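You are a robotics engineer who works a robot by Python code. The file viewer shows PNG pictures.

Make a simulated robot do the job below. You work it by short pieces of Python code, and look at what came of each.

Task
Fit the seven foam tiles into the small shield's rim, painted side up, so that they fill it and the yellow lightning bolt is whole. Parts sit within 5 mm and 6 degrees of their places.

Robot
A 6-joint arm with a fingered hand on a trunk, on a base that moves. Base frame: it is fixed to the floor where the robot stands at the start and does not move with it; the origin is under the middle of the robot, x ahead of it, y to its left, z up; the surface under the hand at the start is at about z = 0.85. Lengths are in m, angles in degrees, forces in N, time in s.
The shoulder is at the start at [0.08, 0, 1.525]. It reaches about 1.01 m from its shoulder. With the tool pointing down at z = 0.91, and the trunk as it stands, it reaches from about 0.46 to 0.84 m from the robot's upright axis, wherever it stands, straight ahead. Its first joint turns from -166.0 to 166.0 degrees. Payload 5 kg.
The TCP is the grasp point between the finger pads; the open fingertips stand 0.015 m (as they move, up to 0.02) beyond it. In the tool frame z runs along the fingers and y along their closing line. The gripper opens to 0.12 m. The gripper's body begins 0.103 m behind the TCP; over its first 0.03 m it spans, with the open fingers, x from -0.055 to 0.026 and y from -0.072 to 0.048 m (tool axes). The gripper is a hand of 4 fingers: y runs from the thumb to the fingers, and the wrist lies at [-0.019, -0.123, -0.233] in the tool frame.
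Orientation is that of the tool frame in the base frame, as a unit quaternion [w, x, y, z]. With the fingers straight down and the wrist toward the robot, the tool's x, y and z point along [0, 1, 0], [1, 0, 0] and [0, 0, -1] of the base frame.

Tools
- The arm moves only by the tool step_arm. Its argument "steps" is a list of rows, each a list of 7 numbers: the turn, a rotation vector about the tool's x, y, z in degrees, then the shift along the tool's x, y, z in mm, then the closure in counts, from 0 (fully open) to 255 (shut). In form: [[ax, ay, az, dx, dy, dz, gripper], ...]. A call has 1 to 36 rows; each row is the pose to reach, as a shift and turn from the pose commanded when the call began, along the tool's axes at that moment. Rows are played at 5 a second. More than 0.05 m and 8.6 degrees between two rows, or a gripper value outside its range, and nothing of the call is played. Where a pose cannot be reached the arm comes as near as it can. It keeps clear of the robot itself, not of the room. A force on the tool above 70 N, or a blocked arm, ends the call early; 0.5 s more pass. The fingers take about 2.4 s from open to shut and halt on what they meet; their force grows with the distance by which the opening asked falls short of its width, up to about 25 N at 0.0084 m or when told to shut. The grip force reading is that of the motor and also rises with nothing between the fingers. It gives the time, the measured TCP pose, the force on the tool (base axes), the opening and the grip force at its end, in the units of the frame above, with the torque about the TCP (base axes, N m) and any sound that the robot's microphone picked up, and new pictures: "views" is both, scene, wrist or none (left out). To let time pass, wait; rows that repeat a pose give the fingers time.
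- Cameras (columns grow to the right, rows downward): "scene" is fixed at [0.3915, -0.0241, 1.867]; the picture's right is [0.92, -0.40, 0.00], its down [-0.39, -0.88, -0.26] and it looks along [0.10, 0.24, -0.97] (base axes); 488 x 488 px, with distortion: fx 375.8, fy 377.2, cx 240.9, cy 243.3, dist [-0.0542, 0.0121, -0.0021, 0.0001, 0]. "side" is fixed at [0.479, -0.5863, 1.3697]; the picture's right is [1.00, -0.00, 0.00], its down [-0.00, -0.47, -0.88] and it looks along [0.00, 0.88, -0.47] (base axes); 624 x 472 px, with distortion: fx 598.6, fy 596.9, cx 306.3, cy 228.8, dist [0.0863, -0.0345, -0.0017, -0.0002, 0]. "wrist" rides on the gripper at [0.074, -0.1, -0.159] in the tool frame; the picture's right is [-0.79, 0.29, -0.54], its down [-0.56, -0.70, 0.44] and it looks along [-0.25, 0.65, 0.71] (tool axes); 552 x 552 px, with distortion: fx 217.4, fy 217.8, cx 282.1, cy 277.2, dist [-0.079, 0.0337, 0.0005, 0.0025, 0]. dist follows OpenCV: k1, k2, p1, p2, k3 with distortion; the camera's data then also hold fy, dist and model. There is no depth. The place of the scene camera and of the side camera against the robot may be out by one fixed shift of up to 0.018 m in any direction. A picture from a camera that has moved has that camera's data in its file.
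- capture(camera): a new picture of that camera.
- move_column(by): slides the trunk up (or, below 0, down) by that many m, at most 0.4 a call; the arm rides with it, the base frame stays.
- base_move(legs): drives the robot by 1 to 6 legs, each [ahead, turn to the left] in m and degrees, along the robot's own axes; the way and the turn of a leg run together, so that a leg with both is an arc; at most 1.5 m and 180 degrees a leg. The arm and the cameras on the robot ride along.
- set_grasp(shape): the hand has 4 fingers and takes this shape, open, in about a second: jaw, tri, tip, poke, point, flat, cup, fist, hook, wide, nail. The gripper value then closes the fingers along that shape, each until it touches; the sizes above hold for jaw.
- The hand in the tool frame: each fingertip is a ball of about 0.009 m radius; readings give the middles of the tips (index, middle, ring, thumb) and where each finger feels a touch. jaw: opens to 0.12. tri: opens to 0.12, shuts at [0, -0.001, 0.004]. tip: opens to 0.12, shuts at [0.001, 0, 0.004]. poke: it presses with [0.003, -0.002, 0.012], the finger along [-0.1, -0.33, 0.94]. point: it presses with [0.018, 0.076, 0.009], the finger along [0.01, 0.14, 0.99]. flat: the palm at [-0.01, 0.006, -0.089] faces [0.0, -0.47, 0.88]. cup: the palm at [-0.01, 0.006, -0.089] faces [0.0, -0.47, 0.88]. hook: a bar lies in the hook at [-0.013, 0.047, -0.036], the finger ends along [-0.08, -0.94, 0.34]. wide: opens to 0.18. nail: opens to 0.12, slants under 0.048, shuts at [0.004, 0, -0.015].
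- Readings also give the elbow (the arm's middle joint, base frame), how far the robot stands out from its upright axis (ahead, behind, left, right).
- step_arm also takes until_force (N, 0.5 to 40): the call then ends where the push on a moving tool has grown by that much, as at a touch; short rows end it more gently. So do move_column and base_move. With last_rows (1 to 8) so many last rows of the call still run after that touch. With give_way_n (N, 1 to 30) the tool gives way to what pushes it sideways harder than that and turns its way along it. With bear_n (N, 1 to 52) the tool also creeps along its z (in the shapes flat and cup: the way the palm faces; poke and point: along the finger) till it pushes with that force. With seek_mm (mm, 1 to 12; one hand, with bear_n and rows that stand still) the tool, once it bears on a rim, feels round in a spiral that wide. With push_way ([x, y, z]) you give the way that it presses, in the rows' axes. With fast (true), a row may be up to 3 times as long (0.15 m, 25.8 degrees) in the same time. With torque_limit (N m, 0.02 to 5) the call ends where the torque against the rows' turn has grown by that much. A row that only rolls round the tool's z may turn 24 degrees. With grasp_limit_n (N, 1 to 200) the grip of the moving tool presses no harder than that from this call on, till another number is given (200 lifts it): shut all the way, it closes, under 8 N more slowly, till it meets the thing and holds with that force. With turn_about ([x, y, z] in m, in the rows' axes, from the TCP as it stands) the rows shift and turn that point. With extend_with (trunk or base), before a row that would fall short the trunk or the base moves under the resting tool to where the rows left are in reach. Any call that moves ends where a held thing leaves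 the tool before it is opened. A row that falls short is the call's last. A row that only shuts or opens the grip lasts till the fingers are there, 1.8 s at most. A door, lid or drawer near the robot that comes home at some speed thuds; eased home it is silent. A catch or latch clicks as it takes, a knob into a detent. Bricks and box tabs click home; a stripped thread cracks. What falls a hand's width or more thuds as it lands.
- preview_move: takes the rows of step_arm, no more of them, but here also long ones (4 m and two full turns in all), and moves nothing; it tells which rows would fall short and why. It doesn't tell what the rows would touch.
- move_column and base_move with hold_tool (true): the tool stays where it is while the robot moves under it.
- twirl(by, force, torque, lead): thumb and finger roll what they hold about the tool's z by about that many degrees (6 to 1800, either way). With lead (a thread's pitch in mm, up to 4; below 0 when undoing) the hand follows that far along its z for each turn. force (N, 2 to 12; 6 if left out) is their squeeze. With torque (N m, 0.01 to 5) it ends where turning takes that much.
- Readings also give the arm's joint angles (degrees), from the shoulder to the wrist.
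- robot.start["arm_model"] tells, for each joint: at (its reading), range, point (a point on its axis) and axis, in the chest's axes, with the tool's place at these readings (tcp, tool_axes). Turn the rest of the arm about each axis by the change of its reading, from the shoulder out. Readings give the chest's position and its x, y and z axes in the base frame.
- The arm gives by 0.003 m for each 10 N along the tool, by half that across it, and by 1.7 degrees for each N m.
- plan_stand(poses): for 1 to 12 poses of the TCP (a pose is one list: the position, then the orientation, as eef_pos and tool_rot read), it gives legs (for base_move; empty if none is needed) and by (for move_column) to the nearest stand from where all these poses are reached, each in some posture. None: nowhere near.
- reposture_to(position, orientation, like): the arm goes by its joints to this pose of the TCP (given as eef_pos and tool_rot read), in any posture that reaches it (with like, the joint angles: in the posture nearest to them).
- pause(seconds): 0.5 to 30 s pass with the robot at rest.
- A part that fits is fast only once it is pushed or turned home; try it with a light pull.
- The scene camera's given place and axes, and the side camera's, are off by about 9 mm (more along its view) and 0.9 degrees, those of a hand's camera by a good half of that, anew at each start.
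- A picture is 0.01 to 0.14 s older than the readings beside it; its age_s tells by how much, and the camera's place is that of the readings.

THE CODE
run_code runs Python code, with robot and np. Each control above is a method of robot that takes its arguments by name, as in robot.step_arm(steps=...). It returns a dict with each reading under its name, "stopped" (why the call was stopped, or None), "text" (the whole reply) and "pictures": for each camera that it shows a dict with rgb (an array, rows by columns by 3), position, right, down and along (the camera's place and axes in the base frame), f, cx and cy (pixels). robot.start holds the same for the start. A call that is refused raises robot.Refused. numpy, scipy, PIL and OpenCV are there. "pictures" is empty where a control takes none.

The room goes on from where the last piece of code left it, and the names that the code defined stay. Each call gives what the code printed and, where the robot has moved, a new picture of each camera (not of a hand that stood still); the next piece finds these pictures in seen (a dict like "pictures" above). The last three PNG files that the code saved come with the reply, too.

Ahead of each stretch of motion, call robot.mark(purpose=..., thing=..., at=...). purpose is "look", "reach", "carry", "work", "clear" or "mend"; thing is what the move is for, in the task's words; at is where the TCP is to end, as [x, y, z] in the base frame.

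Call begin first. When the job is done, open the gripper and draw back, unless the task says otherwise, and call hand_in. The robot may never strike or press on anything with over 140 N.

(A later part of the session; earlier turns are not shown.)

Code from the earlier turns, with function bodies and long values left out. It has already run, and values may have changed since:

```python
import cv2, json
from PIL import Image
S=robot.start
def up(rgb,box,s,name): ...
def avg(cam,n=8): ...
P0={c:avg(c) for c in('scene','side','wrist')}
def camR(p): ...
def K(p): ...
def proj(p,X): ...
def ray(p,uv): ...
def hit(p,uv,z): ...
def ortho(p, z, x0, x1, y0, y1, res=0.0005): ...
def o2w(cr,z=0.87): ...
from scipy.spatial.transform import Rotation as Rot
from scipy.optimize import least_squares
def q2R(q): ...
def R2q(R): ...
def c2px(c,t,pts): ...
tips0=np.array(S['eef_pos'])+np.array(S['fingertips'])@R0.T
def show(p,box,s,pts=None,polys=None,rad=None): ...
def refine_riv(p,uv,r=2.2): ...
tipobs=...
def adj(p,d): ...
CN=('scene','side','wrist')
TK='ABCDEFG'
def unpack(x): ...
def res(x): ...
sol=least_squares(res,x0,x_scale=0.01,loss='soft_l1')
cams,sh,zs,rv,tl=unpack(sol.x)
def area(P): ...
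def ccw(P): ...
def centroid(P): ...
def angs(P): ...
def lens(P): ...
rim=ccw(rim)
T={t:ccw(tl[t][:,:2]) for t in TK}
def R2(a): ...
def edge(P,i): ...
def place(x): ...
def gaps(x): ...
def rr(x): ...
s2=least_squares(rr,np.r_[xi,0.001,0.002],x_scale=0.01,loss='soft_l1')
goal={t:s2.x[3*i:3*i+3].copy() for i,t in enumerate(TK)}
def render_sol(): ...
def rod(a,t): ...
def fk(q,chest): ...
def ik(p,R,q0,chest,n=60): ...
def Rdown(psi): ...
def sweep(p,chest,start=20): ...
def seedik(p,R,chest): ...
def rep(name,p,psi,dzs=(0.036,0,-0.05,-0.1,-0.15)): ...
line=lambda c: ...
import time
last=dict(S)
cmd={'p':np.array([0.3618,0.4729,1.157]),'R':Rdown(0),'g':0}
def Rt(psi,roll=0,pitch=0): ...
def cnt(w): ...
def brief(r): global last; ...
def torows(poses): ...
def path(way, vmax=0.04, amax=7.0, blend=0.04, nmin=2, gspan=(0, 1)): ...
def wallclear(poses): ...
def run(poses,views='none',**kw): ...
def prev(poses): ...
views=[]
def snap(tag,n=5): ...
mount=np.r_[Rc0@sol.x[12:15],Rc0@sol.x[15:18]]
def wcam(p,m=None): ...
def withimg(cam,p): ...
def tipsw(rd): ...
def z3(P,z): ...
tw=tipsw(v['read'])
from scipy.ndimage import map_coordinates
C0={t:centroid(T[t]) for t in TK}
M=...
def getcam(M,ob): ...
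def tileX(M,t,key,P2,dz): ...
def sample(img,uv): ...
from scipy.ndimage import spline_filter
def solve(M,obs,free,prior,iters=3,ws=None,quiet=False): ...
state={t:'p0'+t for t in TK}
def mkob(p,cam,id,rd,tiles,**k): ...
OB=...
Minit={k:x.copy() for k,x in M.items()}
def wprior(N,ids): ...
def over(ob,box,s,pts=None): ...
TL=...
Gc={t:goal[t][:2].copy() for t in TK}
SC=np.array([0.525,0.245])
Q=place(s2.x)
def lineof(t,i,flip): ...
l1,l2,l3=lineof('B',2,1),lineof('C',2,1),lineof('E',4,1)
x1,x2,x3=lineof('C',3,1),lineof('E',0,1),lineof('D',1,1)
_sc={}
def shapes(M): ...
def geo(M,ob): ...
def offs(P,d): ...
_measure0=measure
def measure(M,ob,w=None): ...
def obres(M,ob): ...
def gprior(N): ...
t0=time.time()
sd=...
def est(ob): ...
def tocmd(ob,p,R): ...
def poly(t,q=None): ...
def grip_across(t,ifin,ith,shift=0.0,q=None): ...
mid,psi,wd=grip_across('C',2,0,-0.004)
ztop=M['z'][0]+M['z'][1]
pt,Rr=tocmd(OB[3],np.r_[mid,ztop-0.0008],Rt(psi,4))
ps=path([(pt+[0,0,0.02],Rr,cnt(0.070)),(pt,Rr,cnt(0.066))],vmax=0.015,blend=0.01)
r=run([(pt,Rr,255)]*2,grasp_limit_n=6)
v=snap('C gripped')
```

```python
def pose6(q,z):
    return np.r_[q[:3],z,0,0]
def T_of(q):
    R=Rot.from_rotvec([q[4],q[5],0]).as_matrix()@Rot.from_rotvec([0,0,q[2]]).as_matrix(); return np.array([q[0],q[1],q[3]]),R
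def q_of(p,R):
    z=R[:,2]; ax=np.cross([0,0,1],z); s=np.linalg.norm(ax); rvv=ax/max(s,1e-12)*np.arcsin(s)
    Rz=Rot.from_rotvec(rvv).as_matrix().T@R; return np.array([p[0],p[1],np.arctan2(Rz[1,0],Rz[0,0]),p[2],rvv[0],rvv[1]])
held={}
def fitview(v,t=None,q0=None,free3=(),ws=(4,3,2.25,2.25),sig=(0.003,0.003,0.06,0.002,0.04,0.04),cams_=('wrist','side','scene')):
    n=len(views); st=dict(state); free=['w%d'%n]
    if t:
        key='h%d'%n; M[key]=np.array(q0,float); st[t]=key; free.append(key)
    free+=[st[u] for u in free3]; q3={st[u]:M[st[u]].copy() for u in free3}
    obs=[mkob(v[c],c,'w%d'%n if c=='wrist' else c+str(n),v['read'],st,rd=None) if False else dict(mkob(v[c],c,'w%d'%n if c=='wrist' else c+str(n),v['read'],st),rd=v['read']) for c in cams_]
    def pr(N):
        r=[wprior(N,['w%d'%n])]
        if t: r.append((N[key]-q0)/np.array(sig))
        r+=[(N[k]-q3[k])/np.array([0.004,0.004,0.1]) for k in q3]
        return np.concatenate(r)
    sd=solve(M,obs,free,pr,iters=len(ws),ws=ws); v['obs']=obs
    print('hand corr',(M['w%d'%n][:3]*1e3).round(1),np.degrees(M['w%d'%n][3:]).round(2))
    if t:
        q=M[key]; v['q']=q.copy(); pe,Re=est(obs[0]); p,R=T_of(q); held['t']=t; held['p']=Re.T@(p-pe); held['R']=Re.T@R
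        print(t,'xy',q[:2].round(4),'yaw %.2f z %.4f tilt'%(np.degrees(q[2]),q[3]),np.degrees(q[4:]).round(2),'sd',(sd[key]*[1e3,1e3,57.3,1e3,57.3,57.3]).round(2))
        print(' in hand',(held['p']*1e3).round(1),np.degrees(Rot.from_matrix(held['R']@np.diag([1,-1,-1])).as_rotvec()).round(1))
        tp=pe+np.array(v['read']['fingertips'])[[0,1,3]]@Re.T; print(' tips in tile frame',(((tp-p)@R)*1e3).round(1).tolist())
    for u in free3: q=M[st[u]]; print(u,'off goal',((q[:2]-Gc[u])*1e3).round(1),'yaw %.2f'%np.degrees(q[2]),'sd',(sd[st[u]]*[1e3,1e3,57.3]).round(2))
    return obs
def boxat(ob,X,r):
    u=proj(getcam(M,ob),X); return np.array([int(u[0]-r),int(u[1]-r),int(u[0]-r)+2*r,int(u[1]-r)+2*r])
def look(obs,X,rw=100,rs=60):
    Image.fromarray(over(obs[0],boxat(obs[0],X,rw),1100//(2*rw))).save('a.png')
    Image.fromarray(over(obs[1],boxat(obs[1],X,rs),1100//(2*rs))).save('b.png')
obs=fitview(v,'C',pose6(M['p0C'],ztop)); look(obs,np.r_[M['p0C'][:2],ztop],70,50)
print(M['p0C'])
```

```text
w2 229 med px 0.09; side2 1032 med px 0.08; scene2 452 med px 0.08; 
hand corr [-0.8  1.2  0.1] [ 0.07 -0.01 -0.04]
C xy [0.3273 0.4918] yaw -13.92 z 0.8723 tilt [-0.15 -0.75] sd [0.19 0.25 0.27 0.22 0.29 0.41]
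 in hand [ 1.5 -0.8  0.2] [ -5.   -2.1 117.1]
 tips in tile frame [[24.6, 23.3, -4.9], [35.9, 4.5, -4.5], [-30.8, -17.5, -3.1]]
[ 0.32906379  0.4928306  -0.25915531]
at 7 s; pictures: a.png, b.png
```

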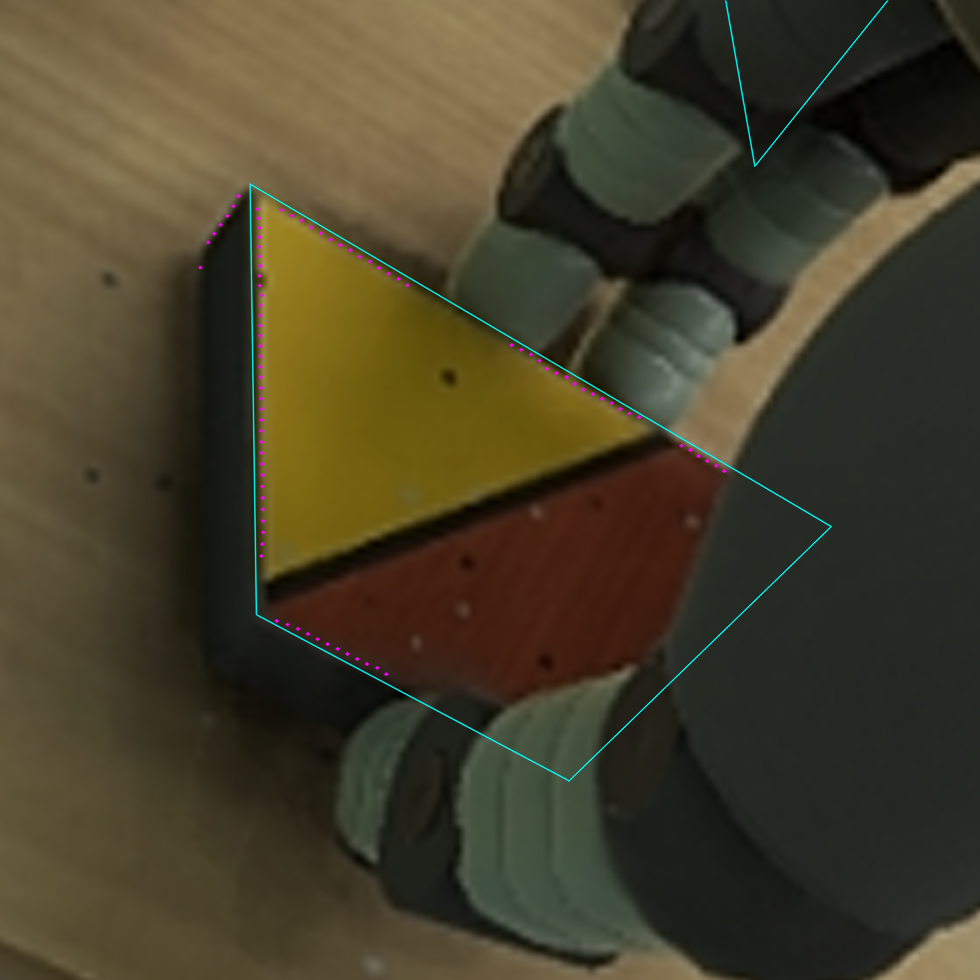

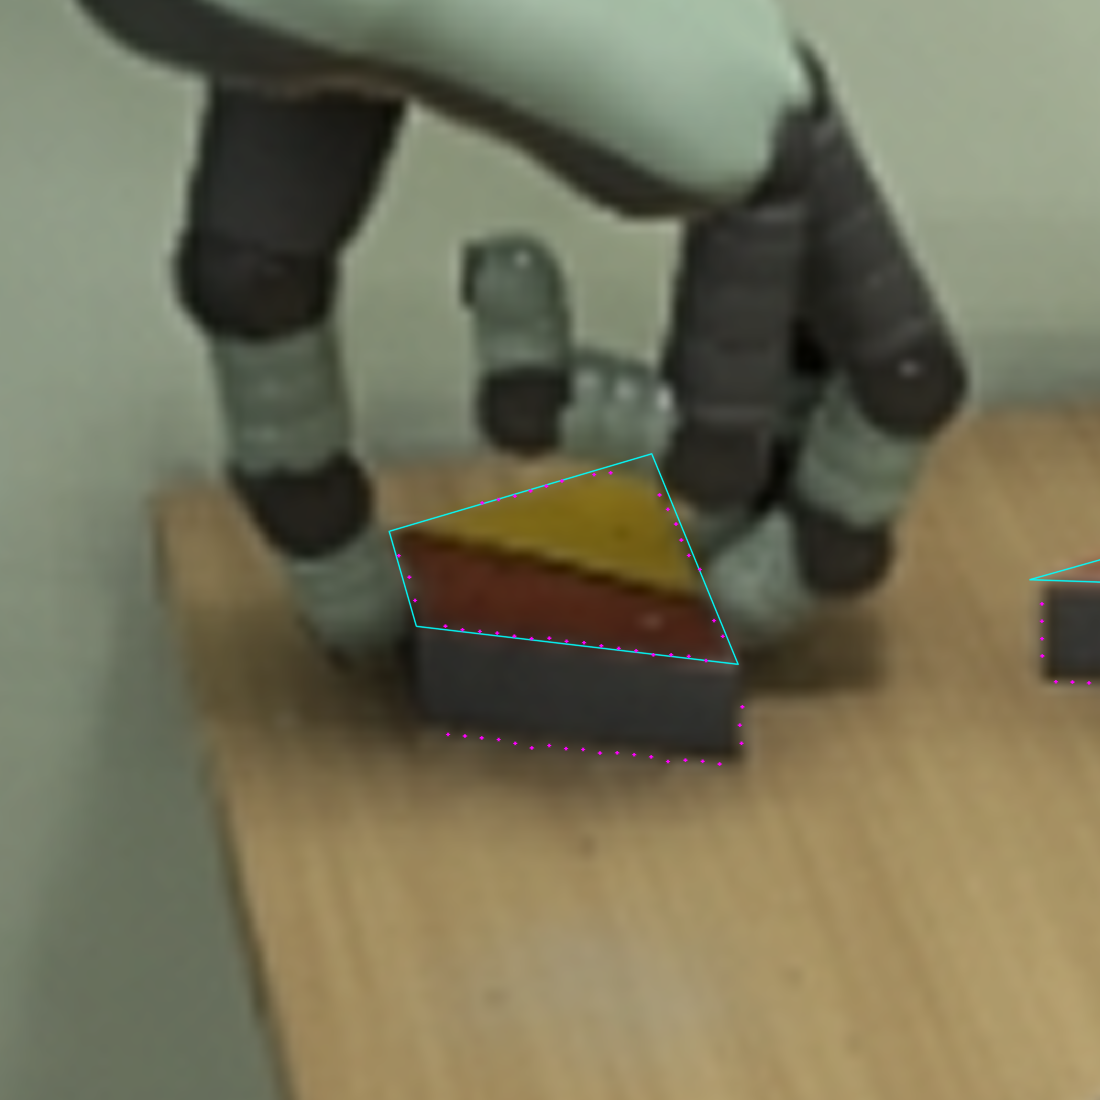

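```python
def tool_for(xy,yaw,ztile):
    p,R=T_of(np.r_[xy,yaw,ztile,0,0]); Rt_=R@held['R'].T; return p-Rt_@held['p'],Rt_
def rimn(j): return edge(M['rim'].reshape(-1,2),j)[3]
zfl=M['z'][2]+M['z'][1]; print(zfl)
pt,Rr=tocmd(obs[0],*tool_for(Gc['C']-0.0008*rimn(4),0,0.897))
up1=cmd['p']+[0.002,-0.006,0.05]
ps=path([(up1,cmd['R'],255),(np.r_[pt[:2],up1[2]+0.005],Rr,255),(pt,Rr,255)],vmax=0.028,blend=0.05)
print(len(ps),wallclear(ps),np.array([p[0] for p in ps]).round(3).tolist())
pf,_=tool_for(Gc['C'],0,zfl)
robot.mark(purpose='carry',thing='foam tile C into the shield rim',at=[float(x) for x in pf])
r=run(ps)
v=snap('C over goal')
def predict(rd):
    R=q2R(rd['tool_rot']); return q_of(np.array(rd['eef_pos'])+R@held['p'],R@held['R'])
state.pop('C')
obs=fitview(v,'C',predict(v['read'])); look(obs,np.r_[Gc['C'],0.885],110,70)
```

```text
0.8844672989426289
17 [0.016 0.17 ] [[0.328, 0.488, 0.88], [0.329, 0.485, 0.9], [0.335, 0.475, 0.919], [0.348, 0.454, 0.923], [0.363, 0.431, 0.923], [0.378, 0.407, 0.924], [0.394, 0.384, 0.924], [0.409, 0.36, 0.925], [0.424, 0.337, 0.925], [0.439, 0.313, 0.926], [0.454, 0.29, 0.926], [0.469, 0.266, 0.926], [0.484, 0.243, 0.927], [0.499, 0.219, 0.927], [0.51, 0.202, 0.92], [0.513, 0.198, 0.904], [0.513, 0.198, 0.897]]
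{'stopped': 'stopped in row 9: the held thing left the tool; the commanded pose is now the measured one', 'clock': 8.9, 'eef_pos': [0.3921, 0.3904, 0.9224], 'tool_rot': [-0.034, 0.588, 0.808, 0.021], 'wrist_force': [0.2, 0.5, 0.9], 'opening': 0.0317, 'finger_force': 0.0, 'joint angles': [-56.6, -0.2, 0.0, 102.8, -19.8, -71.3, 41.3], 'trunk travel left (down, up)': [-0.804, 0.036]}
tips [[0.0125, 0.0236, 0.0048], [-0.011, 0.0253, 0.0044], [-0.0326, -0.0075, -0.066], [-0.0001, -0.0263, 0.0033]] {"joints allow a turn about the tool's z of": [80.0, -170.0], 'stopped in row 9': 'the held thing left the tool; the commanded pose is now the measured one'}
clock: 8.9
eef_pos: [0.3921, 0.3904, 0.9224]
tool_rot: [-0.034, 0.588, 0.808, 0.021]
wrist_force: [0.2, 0.5, 0.9]
torque: [-0.05, -0.03, 0.01]
opening: 0.0317
finger_force: 0.0
shape: tri
fingertips: [[0.0125, 0.0236, 0.0048], [-0.011, 0.0253, 0.0044], [-0.0326, -0.0075, -0.066], [-0.0001, -0.0263, 0.0033]]
joint angles: [-56.6, -0.2, 0.0, 102.8, -19.8, -71.3, 41.3]
elbow: [0.0992, 0.0315, 1.1171]
joints allow a turn about the tool's z of: [80.0, -170.0]
trunk travel left (down, up): [-0.804, 0.036]
robot x, y, heading: [0.0009, -0.0004, -0.2]
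stands out: [0.467, 0.296, 0.431, 0.338]
chest position: [-0.0016, 0.003, 1.5244]
chest axes: [[1.0, 0.0, 0.0004], [0.0, 1.0, -0.0017], [-0.0004, 0.0017, 1.0]]
stopped in row 9: the held thing left the tool; the commanded pose is now the measured one
w3 646 med px 0.12; side3 970 med px 0.08; scene3 442 med px 0.08; 
hand corr [ 0.8  0.9 -0.8] [ 0.12 -0.08  0.06]
C xy [0.3904 0.3914] yaw -8.30 z 0.9222 tilt [ 0.06 -0.46] sd [1.37 2.85 2.11 1.93 2.28 2.11]
 in hand [ 0.9 -2.4 -0.5] [ -5.2  -2.3 116.2]
 tips in tile frame [[17.9, 22.2, -4.6], [29.8, 1.9, -6.2], [-21.2, -11.3, -3.6]]
at 10 s; pictures: scene, wrist, side, a.png, b.png
```

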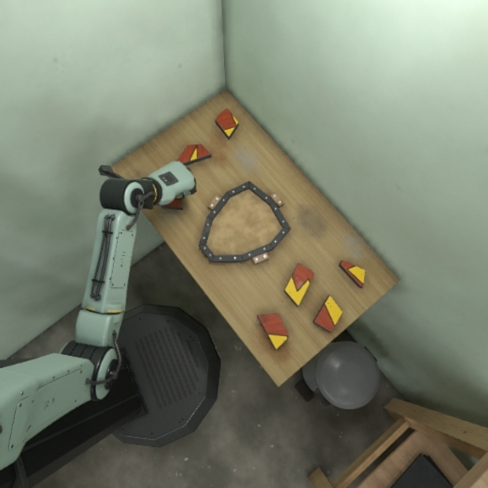

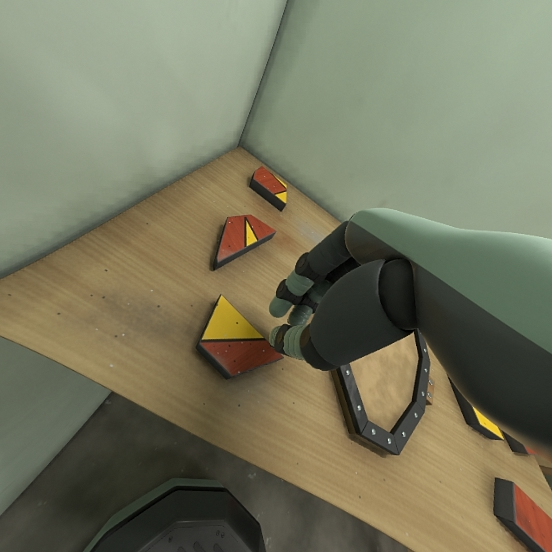

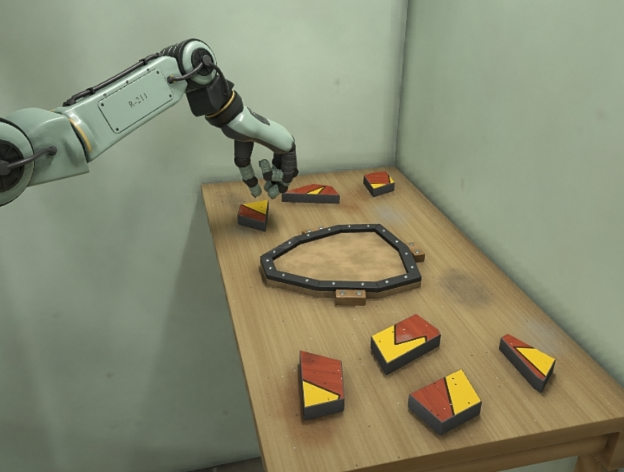

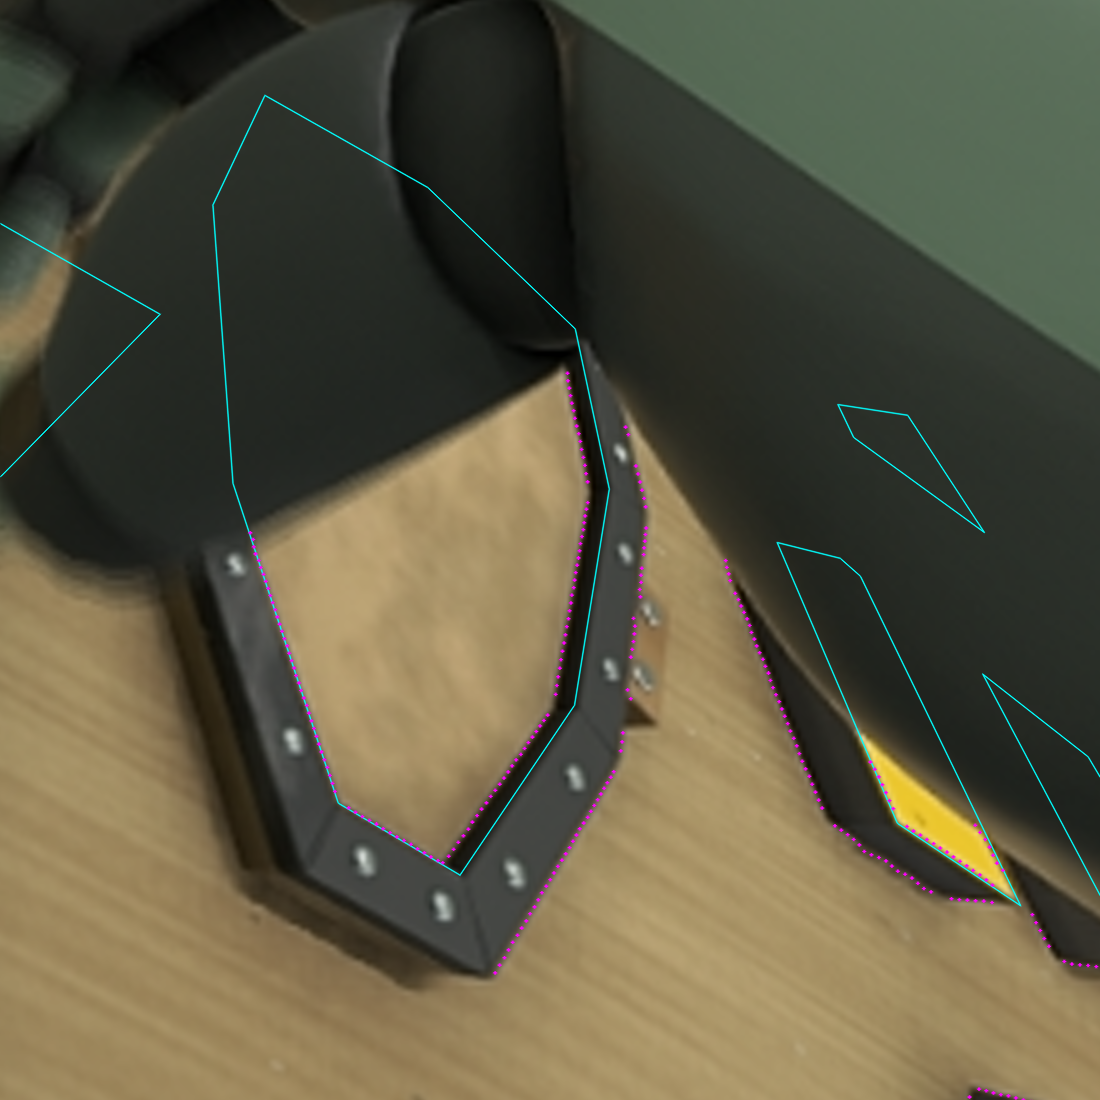

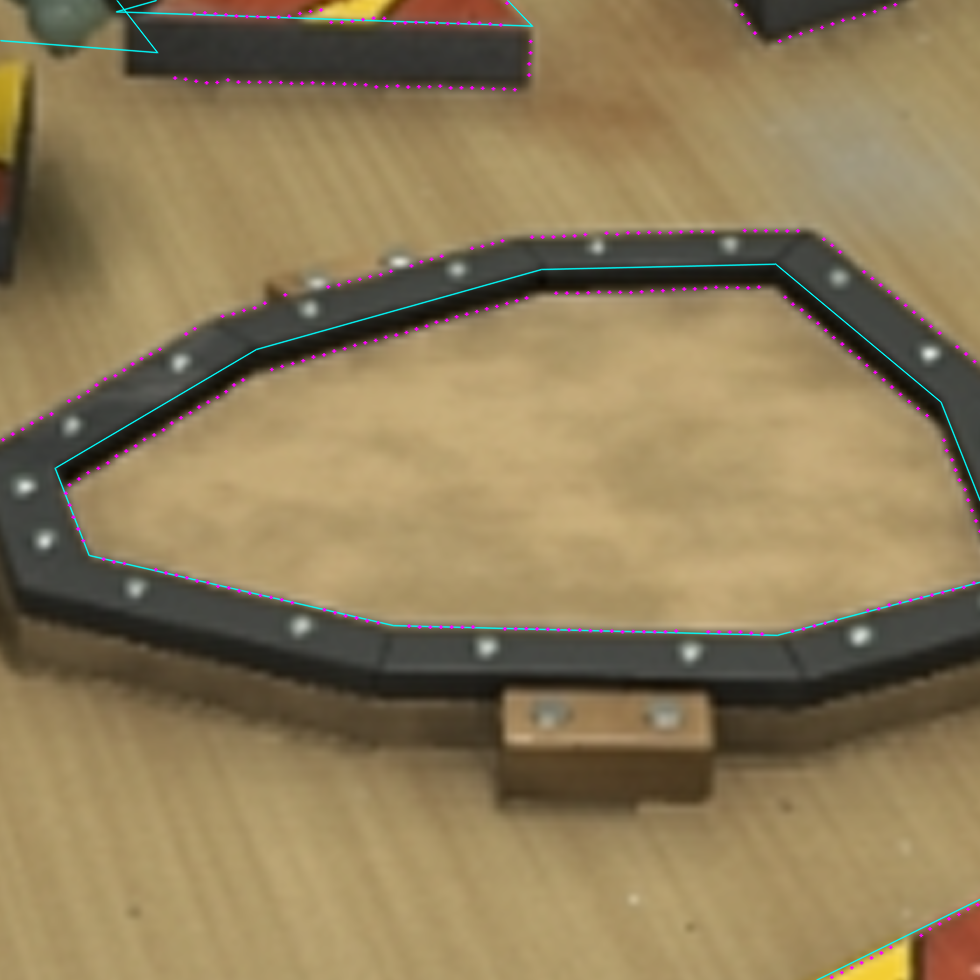

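```python
v=snap('C dropped')
cw=wcam(v['wrist'],M['mount'])
X=hit(cw,[(221,294),(198,341),(232,376)],ztop)[:,:2]; print(X)
def rigid(A,B):
    a,b=A-A.mean(0),B-B.mean(0); th=np.arctan2((a[:,0]*b[:,1]-a[:,1]*b[:,0]).sum(),(a*b).sum()); return np.r_[B.mean(0)-R2(th)@A.mean(0),th]
M['ptC']=rigid(shapes(M)['C'][[3,0,1]],X); state['C']='ptC'; print(M['ptC'])
obs=fitview(v,None,None,free3=('C',)); look(obs,np.r_[M['ptC'][:2],ztop],80,50)
print(M['ptC'],np.degrees(M['ptC'][2]))
```

```text
[[0.39053102 0.45418582]
 [0.33958951 0.43275777]
 [0.33975946 0.38753045]]
[ 0.36616969  0.40805138 -0.48954395]
w4 776 med px 0.12; side4 1041 med px 0.08; scene4 452 med px 0.08; 
hand corr [ 0.7  0.8 -0.8] [ 0.13 -0.07  0.06]
C off goal [-145.8  208.7] yaw -27.95 sd [0.12 0.15 0.21]
[ 0.36634955  0.40890028 -0.48780604] -27.949227359384665
at 10 s; pictures: a.png, b.png
```

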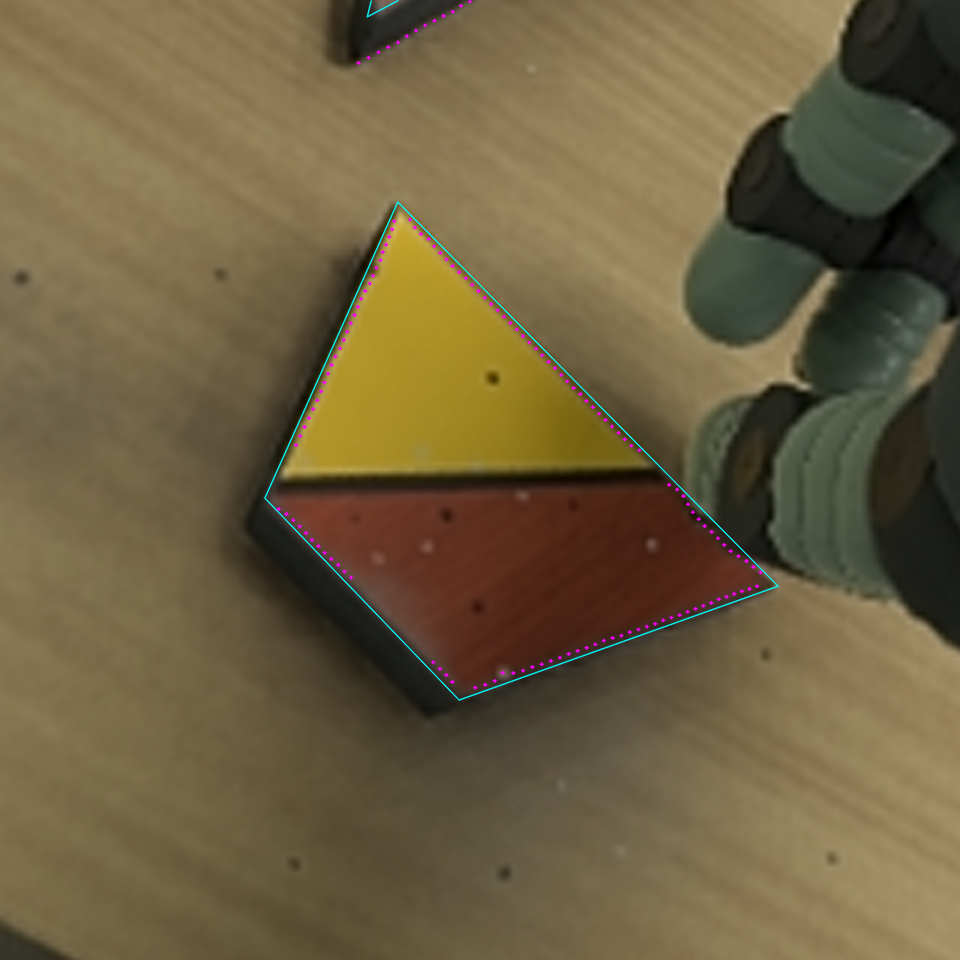

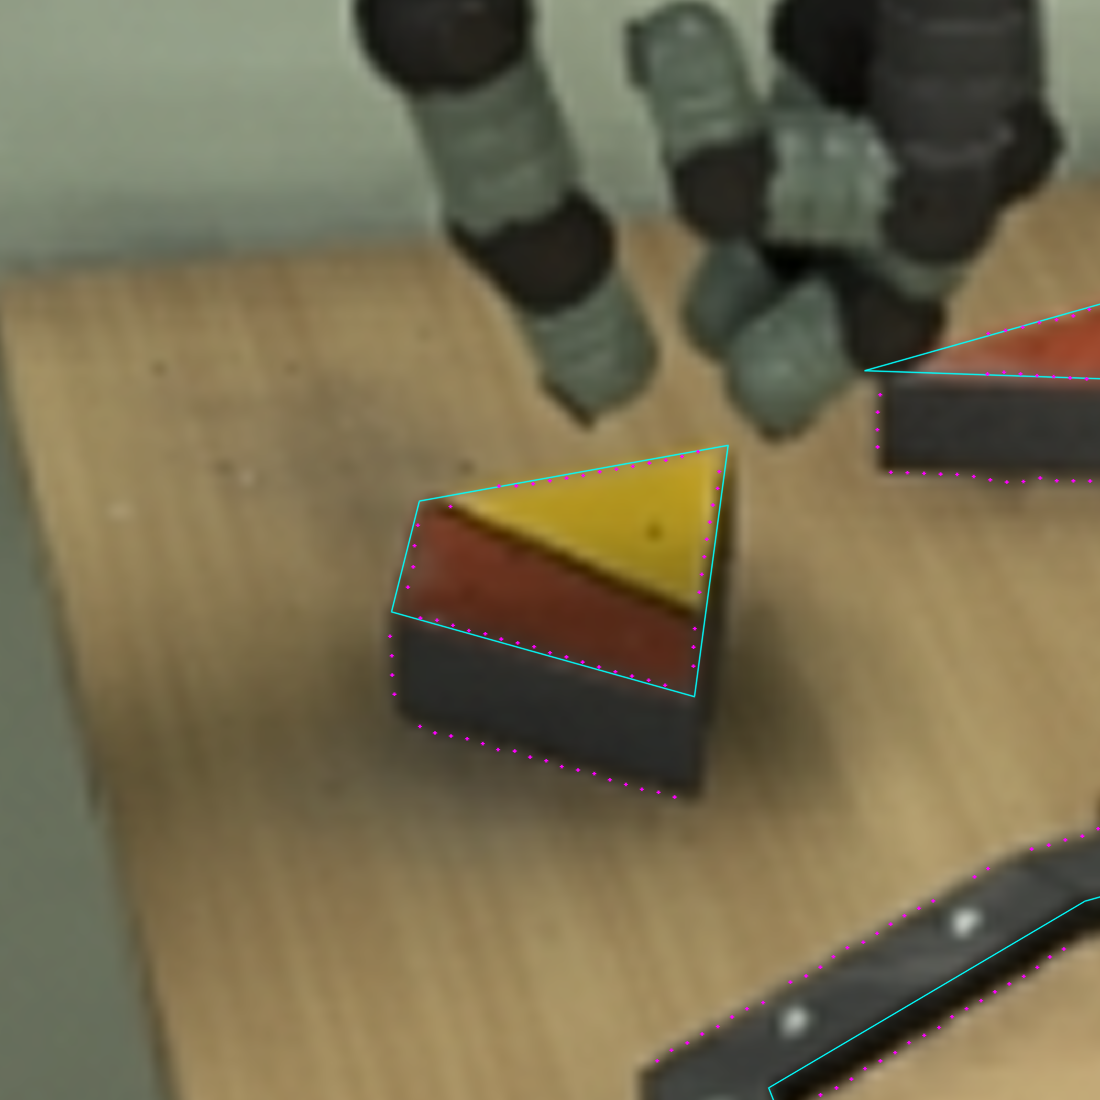

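```python
rc=robot.capture(camera='wrist'); print({k:x for k,x in rc.items() if k not in('pictures','text')}); print(rc['pictures']['wrist']['position'])
# tool pose from the wrist picture's own camera data
_R=q2R(views[1]['read']['tool_rot']); _p=np.array(views[1]['read']['eef_pos'])
Rs=[];Ps=[]
for vv in [dict(wrist=P0['wrist'],read=S)]+views[:2]:
    _R=q2R(vv['read']['tool_rot']); _p=np.array(vv['read']['eef_pos']); Rs.append(camR(vv['wrist'])@_R); Ps.append(_R.T@(vv['wrist']['position']-_p))
Rct=Rot.from_matrix(Rs).mean().as_matrix(); Pct=np.mean(Ps,0); print(np.round(Ps,4))
def tool_of(p): R=camR(p).T@Rct; return p['position']-R@Pct,R
print(tool_of(v['wrist'])[0],last['eef_pos'])
```

```text
{'stopped': None, 'taken': ''}
[0.278  0.4158 1.0887]
[[ 0.0731 -0.0992 -0.1592]
 [ 0.0742 -0.1014 -0.1592]
 [ 0.0713 -0.0995 -0.1591]]
[0.39050932 0.38936641 0.92346471] [0.3921, 0.3904, 0.9224]
at 10 s; pictures: none, as the robot has not moved
```

```python
Pct=np.array([0.0733,-0.1000,-0.1591])
def est(ob):
    d=M[ob['id']]; p,R=tool_of(ob['p']); dR=Rot.from_rotvec(d[3:]).as_matrix()
    return ob['tcp']+dR@(p-ob['tcp'])+d[:3],dR@R
print(est(obs[0])[0],cmd['p'])
mid,psi,wd=grip_across('C',2,0,0.0); print(mid,psi)
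pg=np.r_[mid,ztop-0.0048]
robot.mark(purpose='mend',thing='foam tile C that slipped onto the table',at=[float(x) for x in pg])
pt,Rr=pg+[0,-0.0005,0],Rt(psi,0)
cmd['g']=cnt(0.02)
ps=path([(pt+[0,0,0.045],Rr,cnt(0.074)),(pt+[0,0,0.03],Rr,cnt(0.074))],vmax=0.009,amax=3,blend=0.01)
print(len(ps))
r=run(ps)
v=snap('C hover 2'); obs=fitview(v,None,None,free3=('C',)); print(est(obs[0])[0]-cmd['p'])
mid,psi,wd=grip_across('C',2,0,0.0)
pt,Rr=tocmd(obs[0],np.r_[mid,ztop-0.0048],Rt(psi,0))
r=run(path([(pt,Rr,cnt(0.066))],vmax=0.015))
r=run([(pt,Rr,255)]*2,grasp_limit_n=6)
v=snap('C gripped 2'); qq=pose6(M['ptC'],ztop); state.pop('C')
obs=fitview(v,'C',qq); look(obs,np.r_[qq[:2],ztop],70,50)
```

```text
[0.39127241 0.38973537 0.9227175 ] [0.3921 0.3904 0.9224]
width 52.3 finger edge x [-50.   46.9] thumb edge x [ 23.7 -19.3]
[0.3656471  0.40866015] 0.5607787440178061
10
{'stopped': None, 'clock': 12.3, 'eef_pos': [0.3662, 0.4071, 0.897], 'tool_rot': [0.0, 0.702, 0.712, 0.0], 'wrist_force': [-0.8, 0.7, 0.3], 'opening': 0.0708, 'finger_force': 0.1, 'joint angles': [-67.1, 5.4, 0.0, 92.3, -33.8, -82.4, 66.3], 'trunk travel left (down, up)': [-0.804, 0.036]}
tips [[0.0106, 0.0459, 0.0054], [-0.0112, 0.0459, 0.0049], [-0.0326, -0.0075, -0.066], [-0.0014, -0.0463, 0.0041]] {"joints allow a turn about the tool's z of": [80.0, -220.0]}
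pos err [ 0.6 -1.1 -0.4] rot err [0.   0.   0.25]
w5 442 med px 0.13; side5 1034 med px 0.08; scene5 466 med px 0.08; 
hand corr [ 2.2  0.1 -0.4] [ 0.07 -0.09 -0.02]
C off goal [-145.7  208.8] yaw -27.76 sd [0.13 0.18 0.23]
[-0.00031165 -0.00028353  0.00065944]
width 52.3 finger edge x [-50.   46.9] thumb edge x [ 23.7 -19.3]
{'stopped': None, 'clock': 13.8, 'eef_pos': [0.3651, 0.4098, 0.8665], 'tool_rot': [0.0, 0.705, 0.709, 0.0], 'wrist_force': [-1.1, -0.1, 0.0], 'opening': 0.065, 'finger_force': 0.0, 'joint angles': [-67.4, 5.8, 0.0, 86.7, -34.4, -78.5, 69.9], 'trunk travel left (down, up)': [-0.804, 0.036]}
tips [[0.0106, 0.0426, 0.005], [-0.0108, 0.0413, 0.0053], [-0.0326, -0.0075, -0.066], [-0.0004, -0.0415, 0.0042]] {"joints allow a turn about the tool's z of": [110.0, -210.0]}
pos err [-1.   0.8 -0.2] rot err [ 0.04  0.   -0.09]
{'stopped': None, 'clock': 15.5, 'eef_pos': [0.3649, 0.4097, 0.8665], 'tool_rot': [0.0, 0.705, 0.709, 0.0], 'wrist_force': [0.3, 0.5, 0.6], 'opening': 0.0487, 'finger_force': 6.0, 'joint angles': [-67.4, 5.8, 0.0, 86.7, -34.4, -78.5, 69.9], 'trunk travel left (down, up)': [-0.804, 0.036]}
tips [[0.0104, 0.0327, 0.0051], [-0.011, 0.033, 0.0049], [-0.0331, -0.0079, -0.0734], [0.0007, -0.035, 0.0032]] {'mean force': [0.2, -0.11, 0.16], 'touch': [[0.0123, 0.0261, 0.0045], [-0.0109, 0.0271, 0.0054], None, [-0.0004, -0.0281, 0.0028]], "joints allow a turn about the tool's z of": [110.0, -210.0]}
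pos err [-1.2  0.7 -0.2] rot err [ 0.04  0.   -0.09]
w6 349 med px 0.11; side6 1013 med px 0.08; scene6 449 med px 0.08; 
hand corr [0.7 0.3 0.1] [ 0.03  0.1  -0.02]
C xy [0.3641 0.4097] yaw -28.85 z 0.8723 tilt [ 0.12 -0.42] sd [0.2  0.21 0.34 0.21 0.29 0.39]
 in hand [ 0.1 -0.8 -5. ] [ -0.2   0.6 119.1]
 tips in tile frame [[24.2, 25.2, -10.4], [34.8, 6.7, -10.2], [-30.2, -16.2, -7.9]]
at 15 s; pictures: scene, wrist, side, a.png, b.png
```

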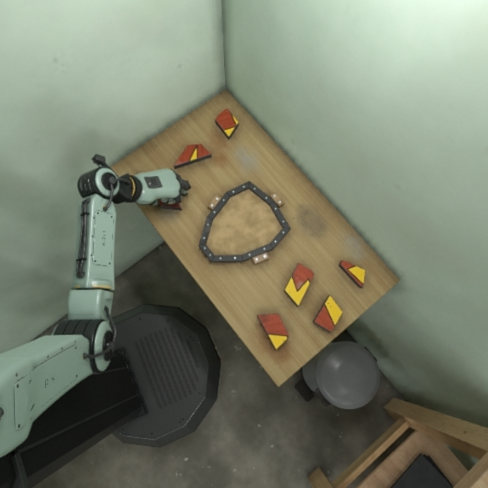

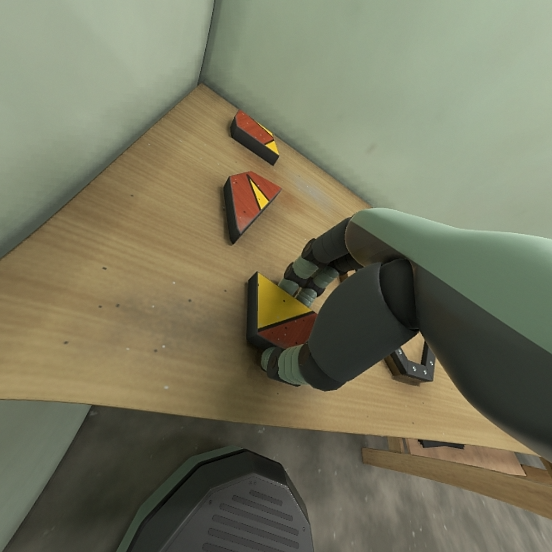

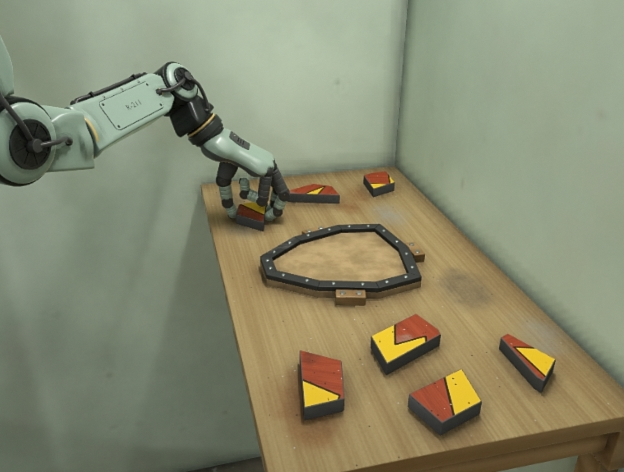

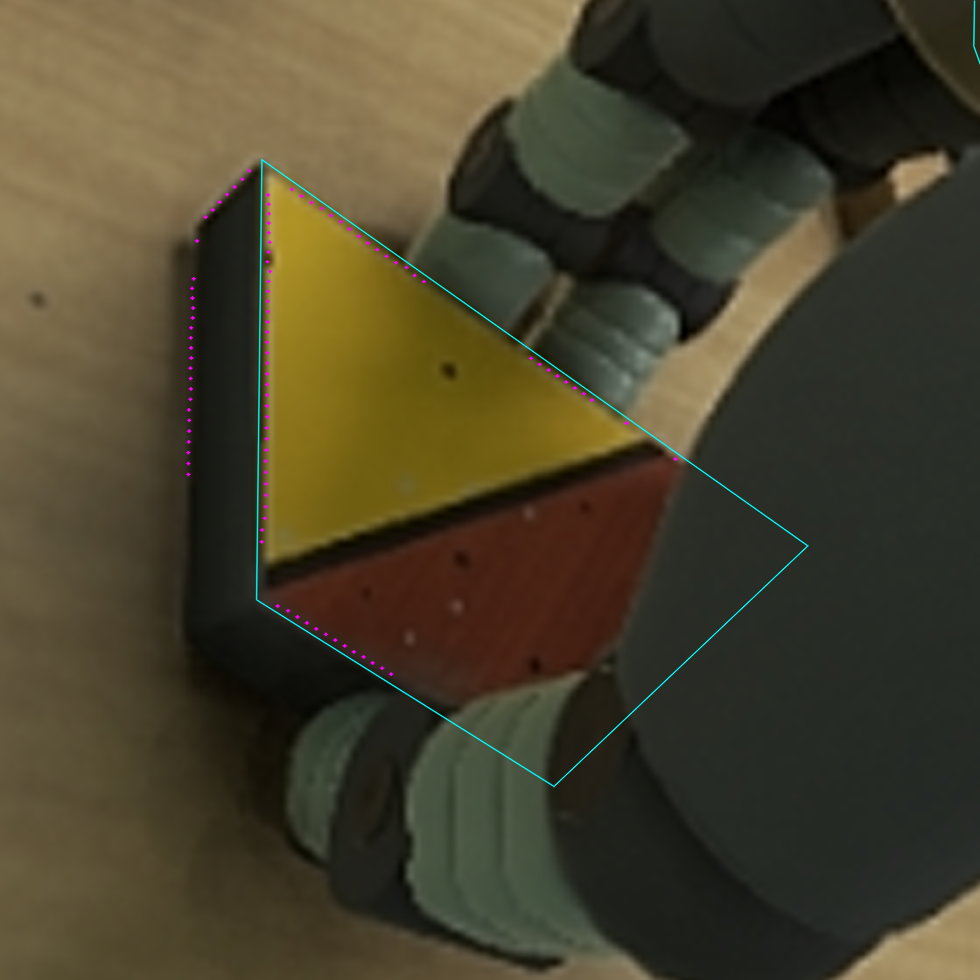

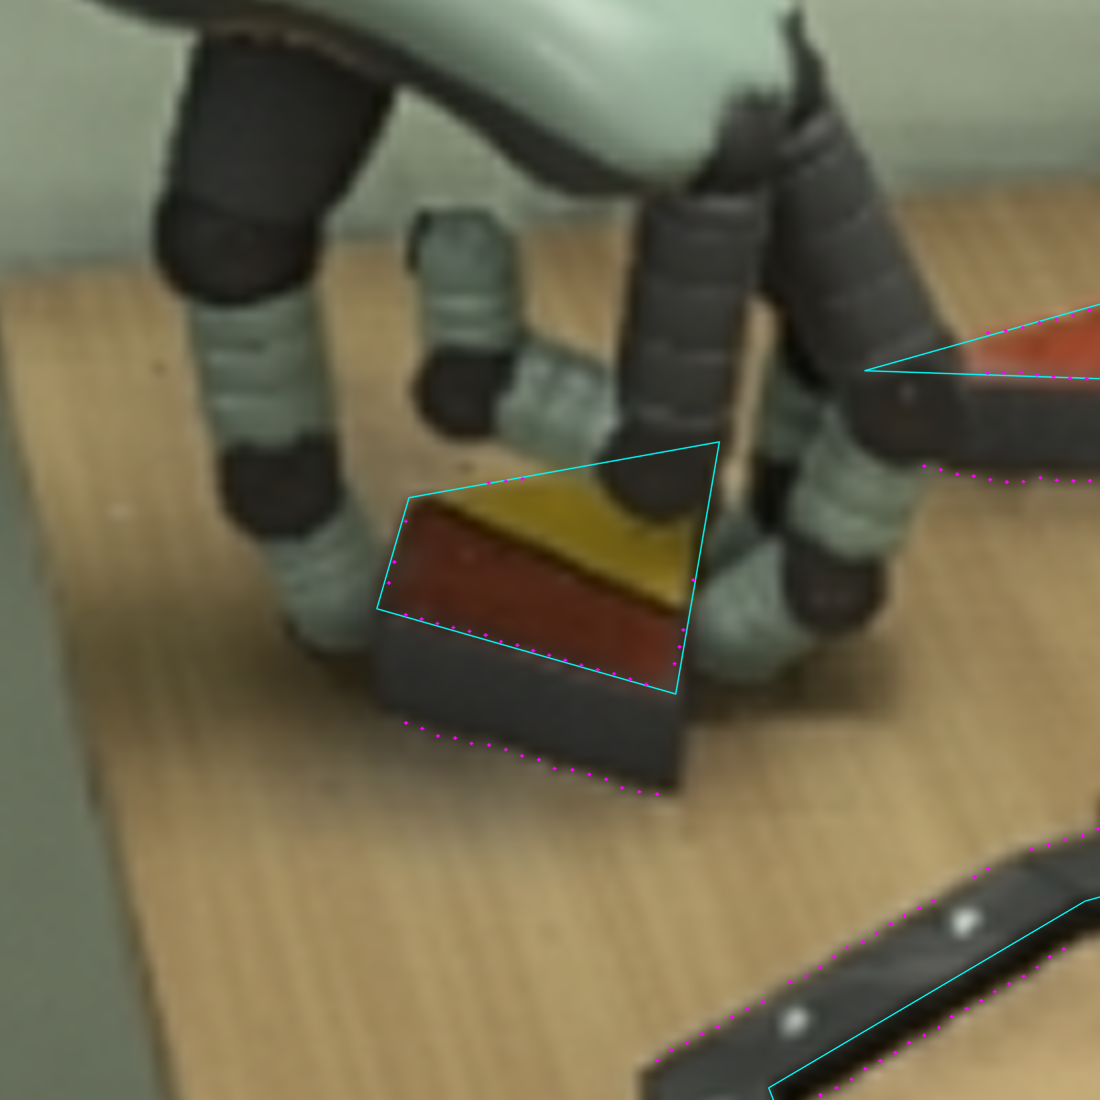

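```python
robot.mark(purpose='carry',thing='foam tile C into the shield rim',at=[float(x) for x in tool_for(Gc['C'],0,zfl)[0]])
p1=cmd['p']+[0.004,-0.006,0.033]
r=run(path([(p1,cmd['R'],255)],vmax=0.018))
def predictv(v):
    p,R=tool_of(v['wrist']); return q_of(p+R@held['p'],R@held['R'])
v=snap('C lifted'); obs=fitview(v,'C',predictv(v),ws=(5,4,3,2.25,2.25),sig=(0.003,0.003,0.06,0.003,0.1,0.1)); look(obs,np.r_[v['q'][:2],v['q'][3]],70,50)
```

```text
{'stopped': None, 'clock': 16.8, 'eef_pos': [0.3682, 0.4017, 0.9001], 'tool_rot': [-0.001, 0.705, 0.709, 0.001], 'wrist_force': [-0.2, -0.2, -0.3], 'opening': 0.0486, 'finger_force': 6.5, 'joint angles': [-66.5, 5.1, 0.0, 93.2, -33.7, -82.7, 66.0], 'trunk travel left (down, up)': [-0.804, 0.036]}
tips [[0.0104, 0.0327, 0.0051], [-0.011, 0.033, 0.0049], [-0.0323, -0.0055, -0.0772], [0.0007, -0.035, 0.0032]] {'touch': [[0.0108, 0.0257, 0.0051], [-0.0118, 0.0264, 0.0051], None, [0.0003, -0.0276, 0.0034]], "joints allow a turn about the tool's z of": [70.0, -220.0]}
pos err [-1.9 -1.3  0.4] rot err [ 0.21  0.   -0.09]
w7 400 med px 0.12; side7 1008 med px 0.08; scene7 456 med px 0.08; 
hand corr [-0.2  0.1  0.8] [ 0.03 -0.04 -0.02]
C xy [0.3679 0.403 ] yaw -29.00 z 0.9053 tilt [-0.33 -0.28] sd [0.17 0.21 0.31 0.19 0.27 0.38]
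 in hand [ 0.2 -0.9 -5.3] [ -0.5   0.  119.4]
 tips in tile frame [[24.2, 25.4, -10.4], [34.9, 6.9, -10.4], [-30.1, -16.3, -8.3]]
at 17 s; pictures: scene, wrist, side, a.png, b.png
```

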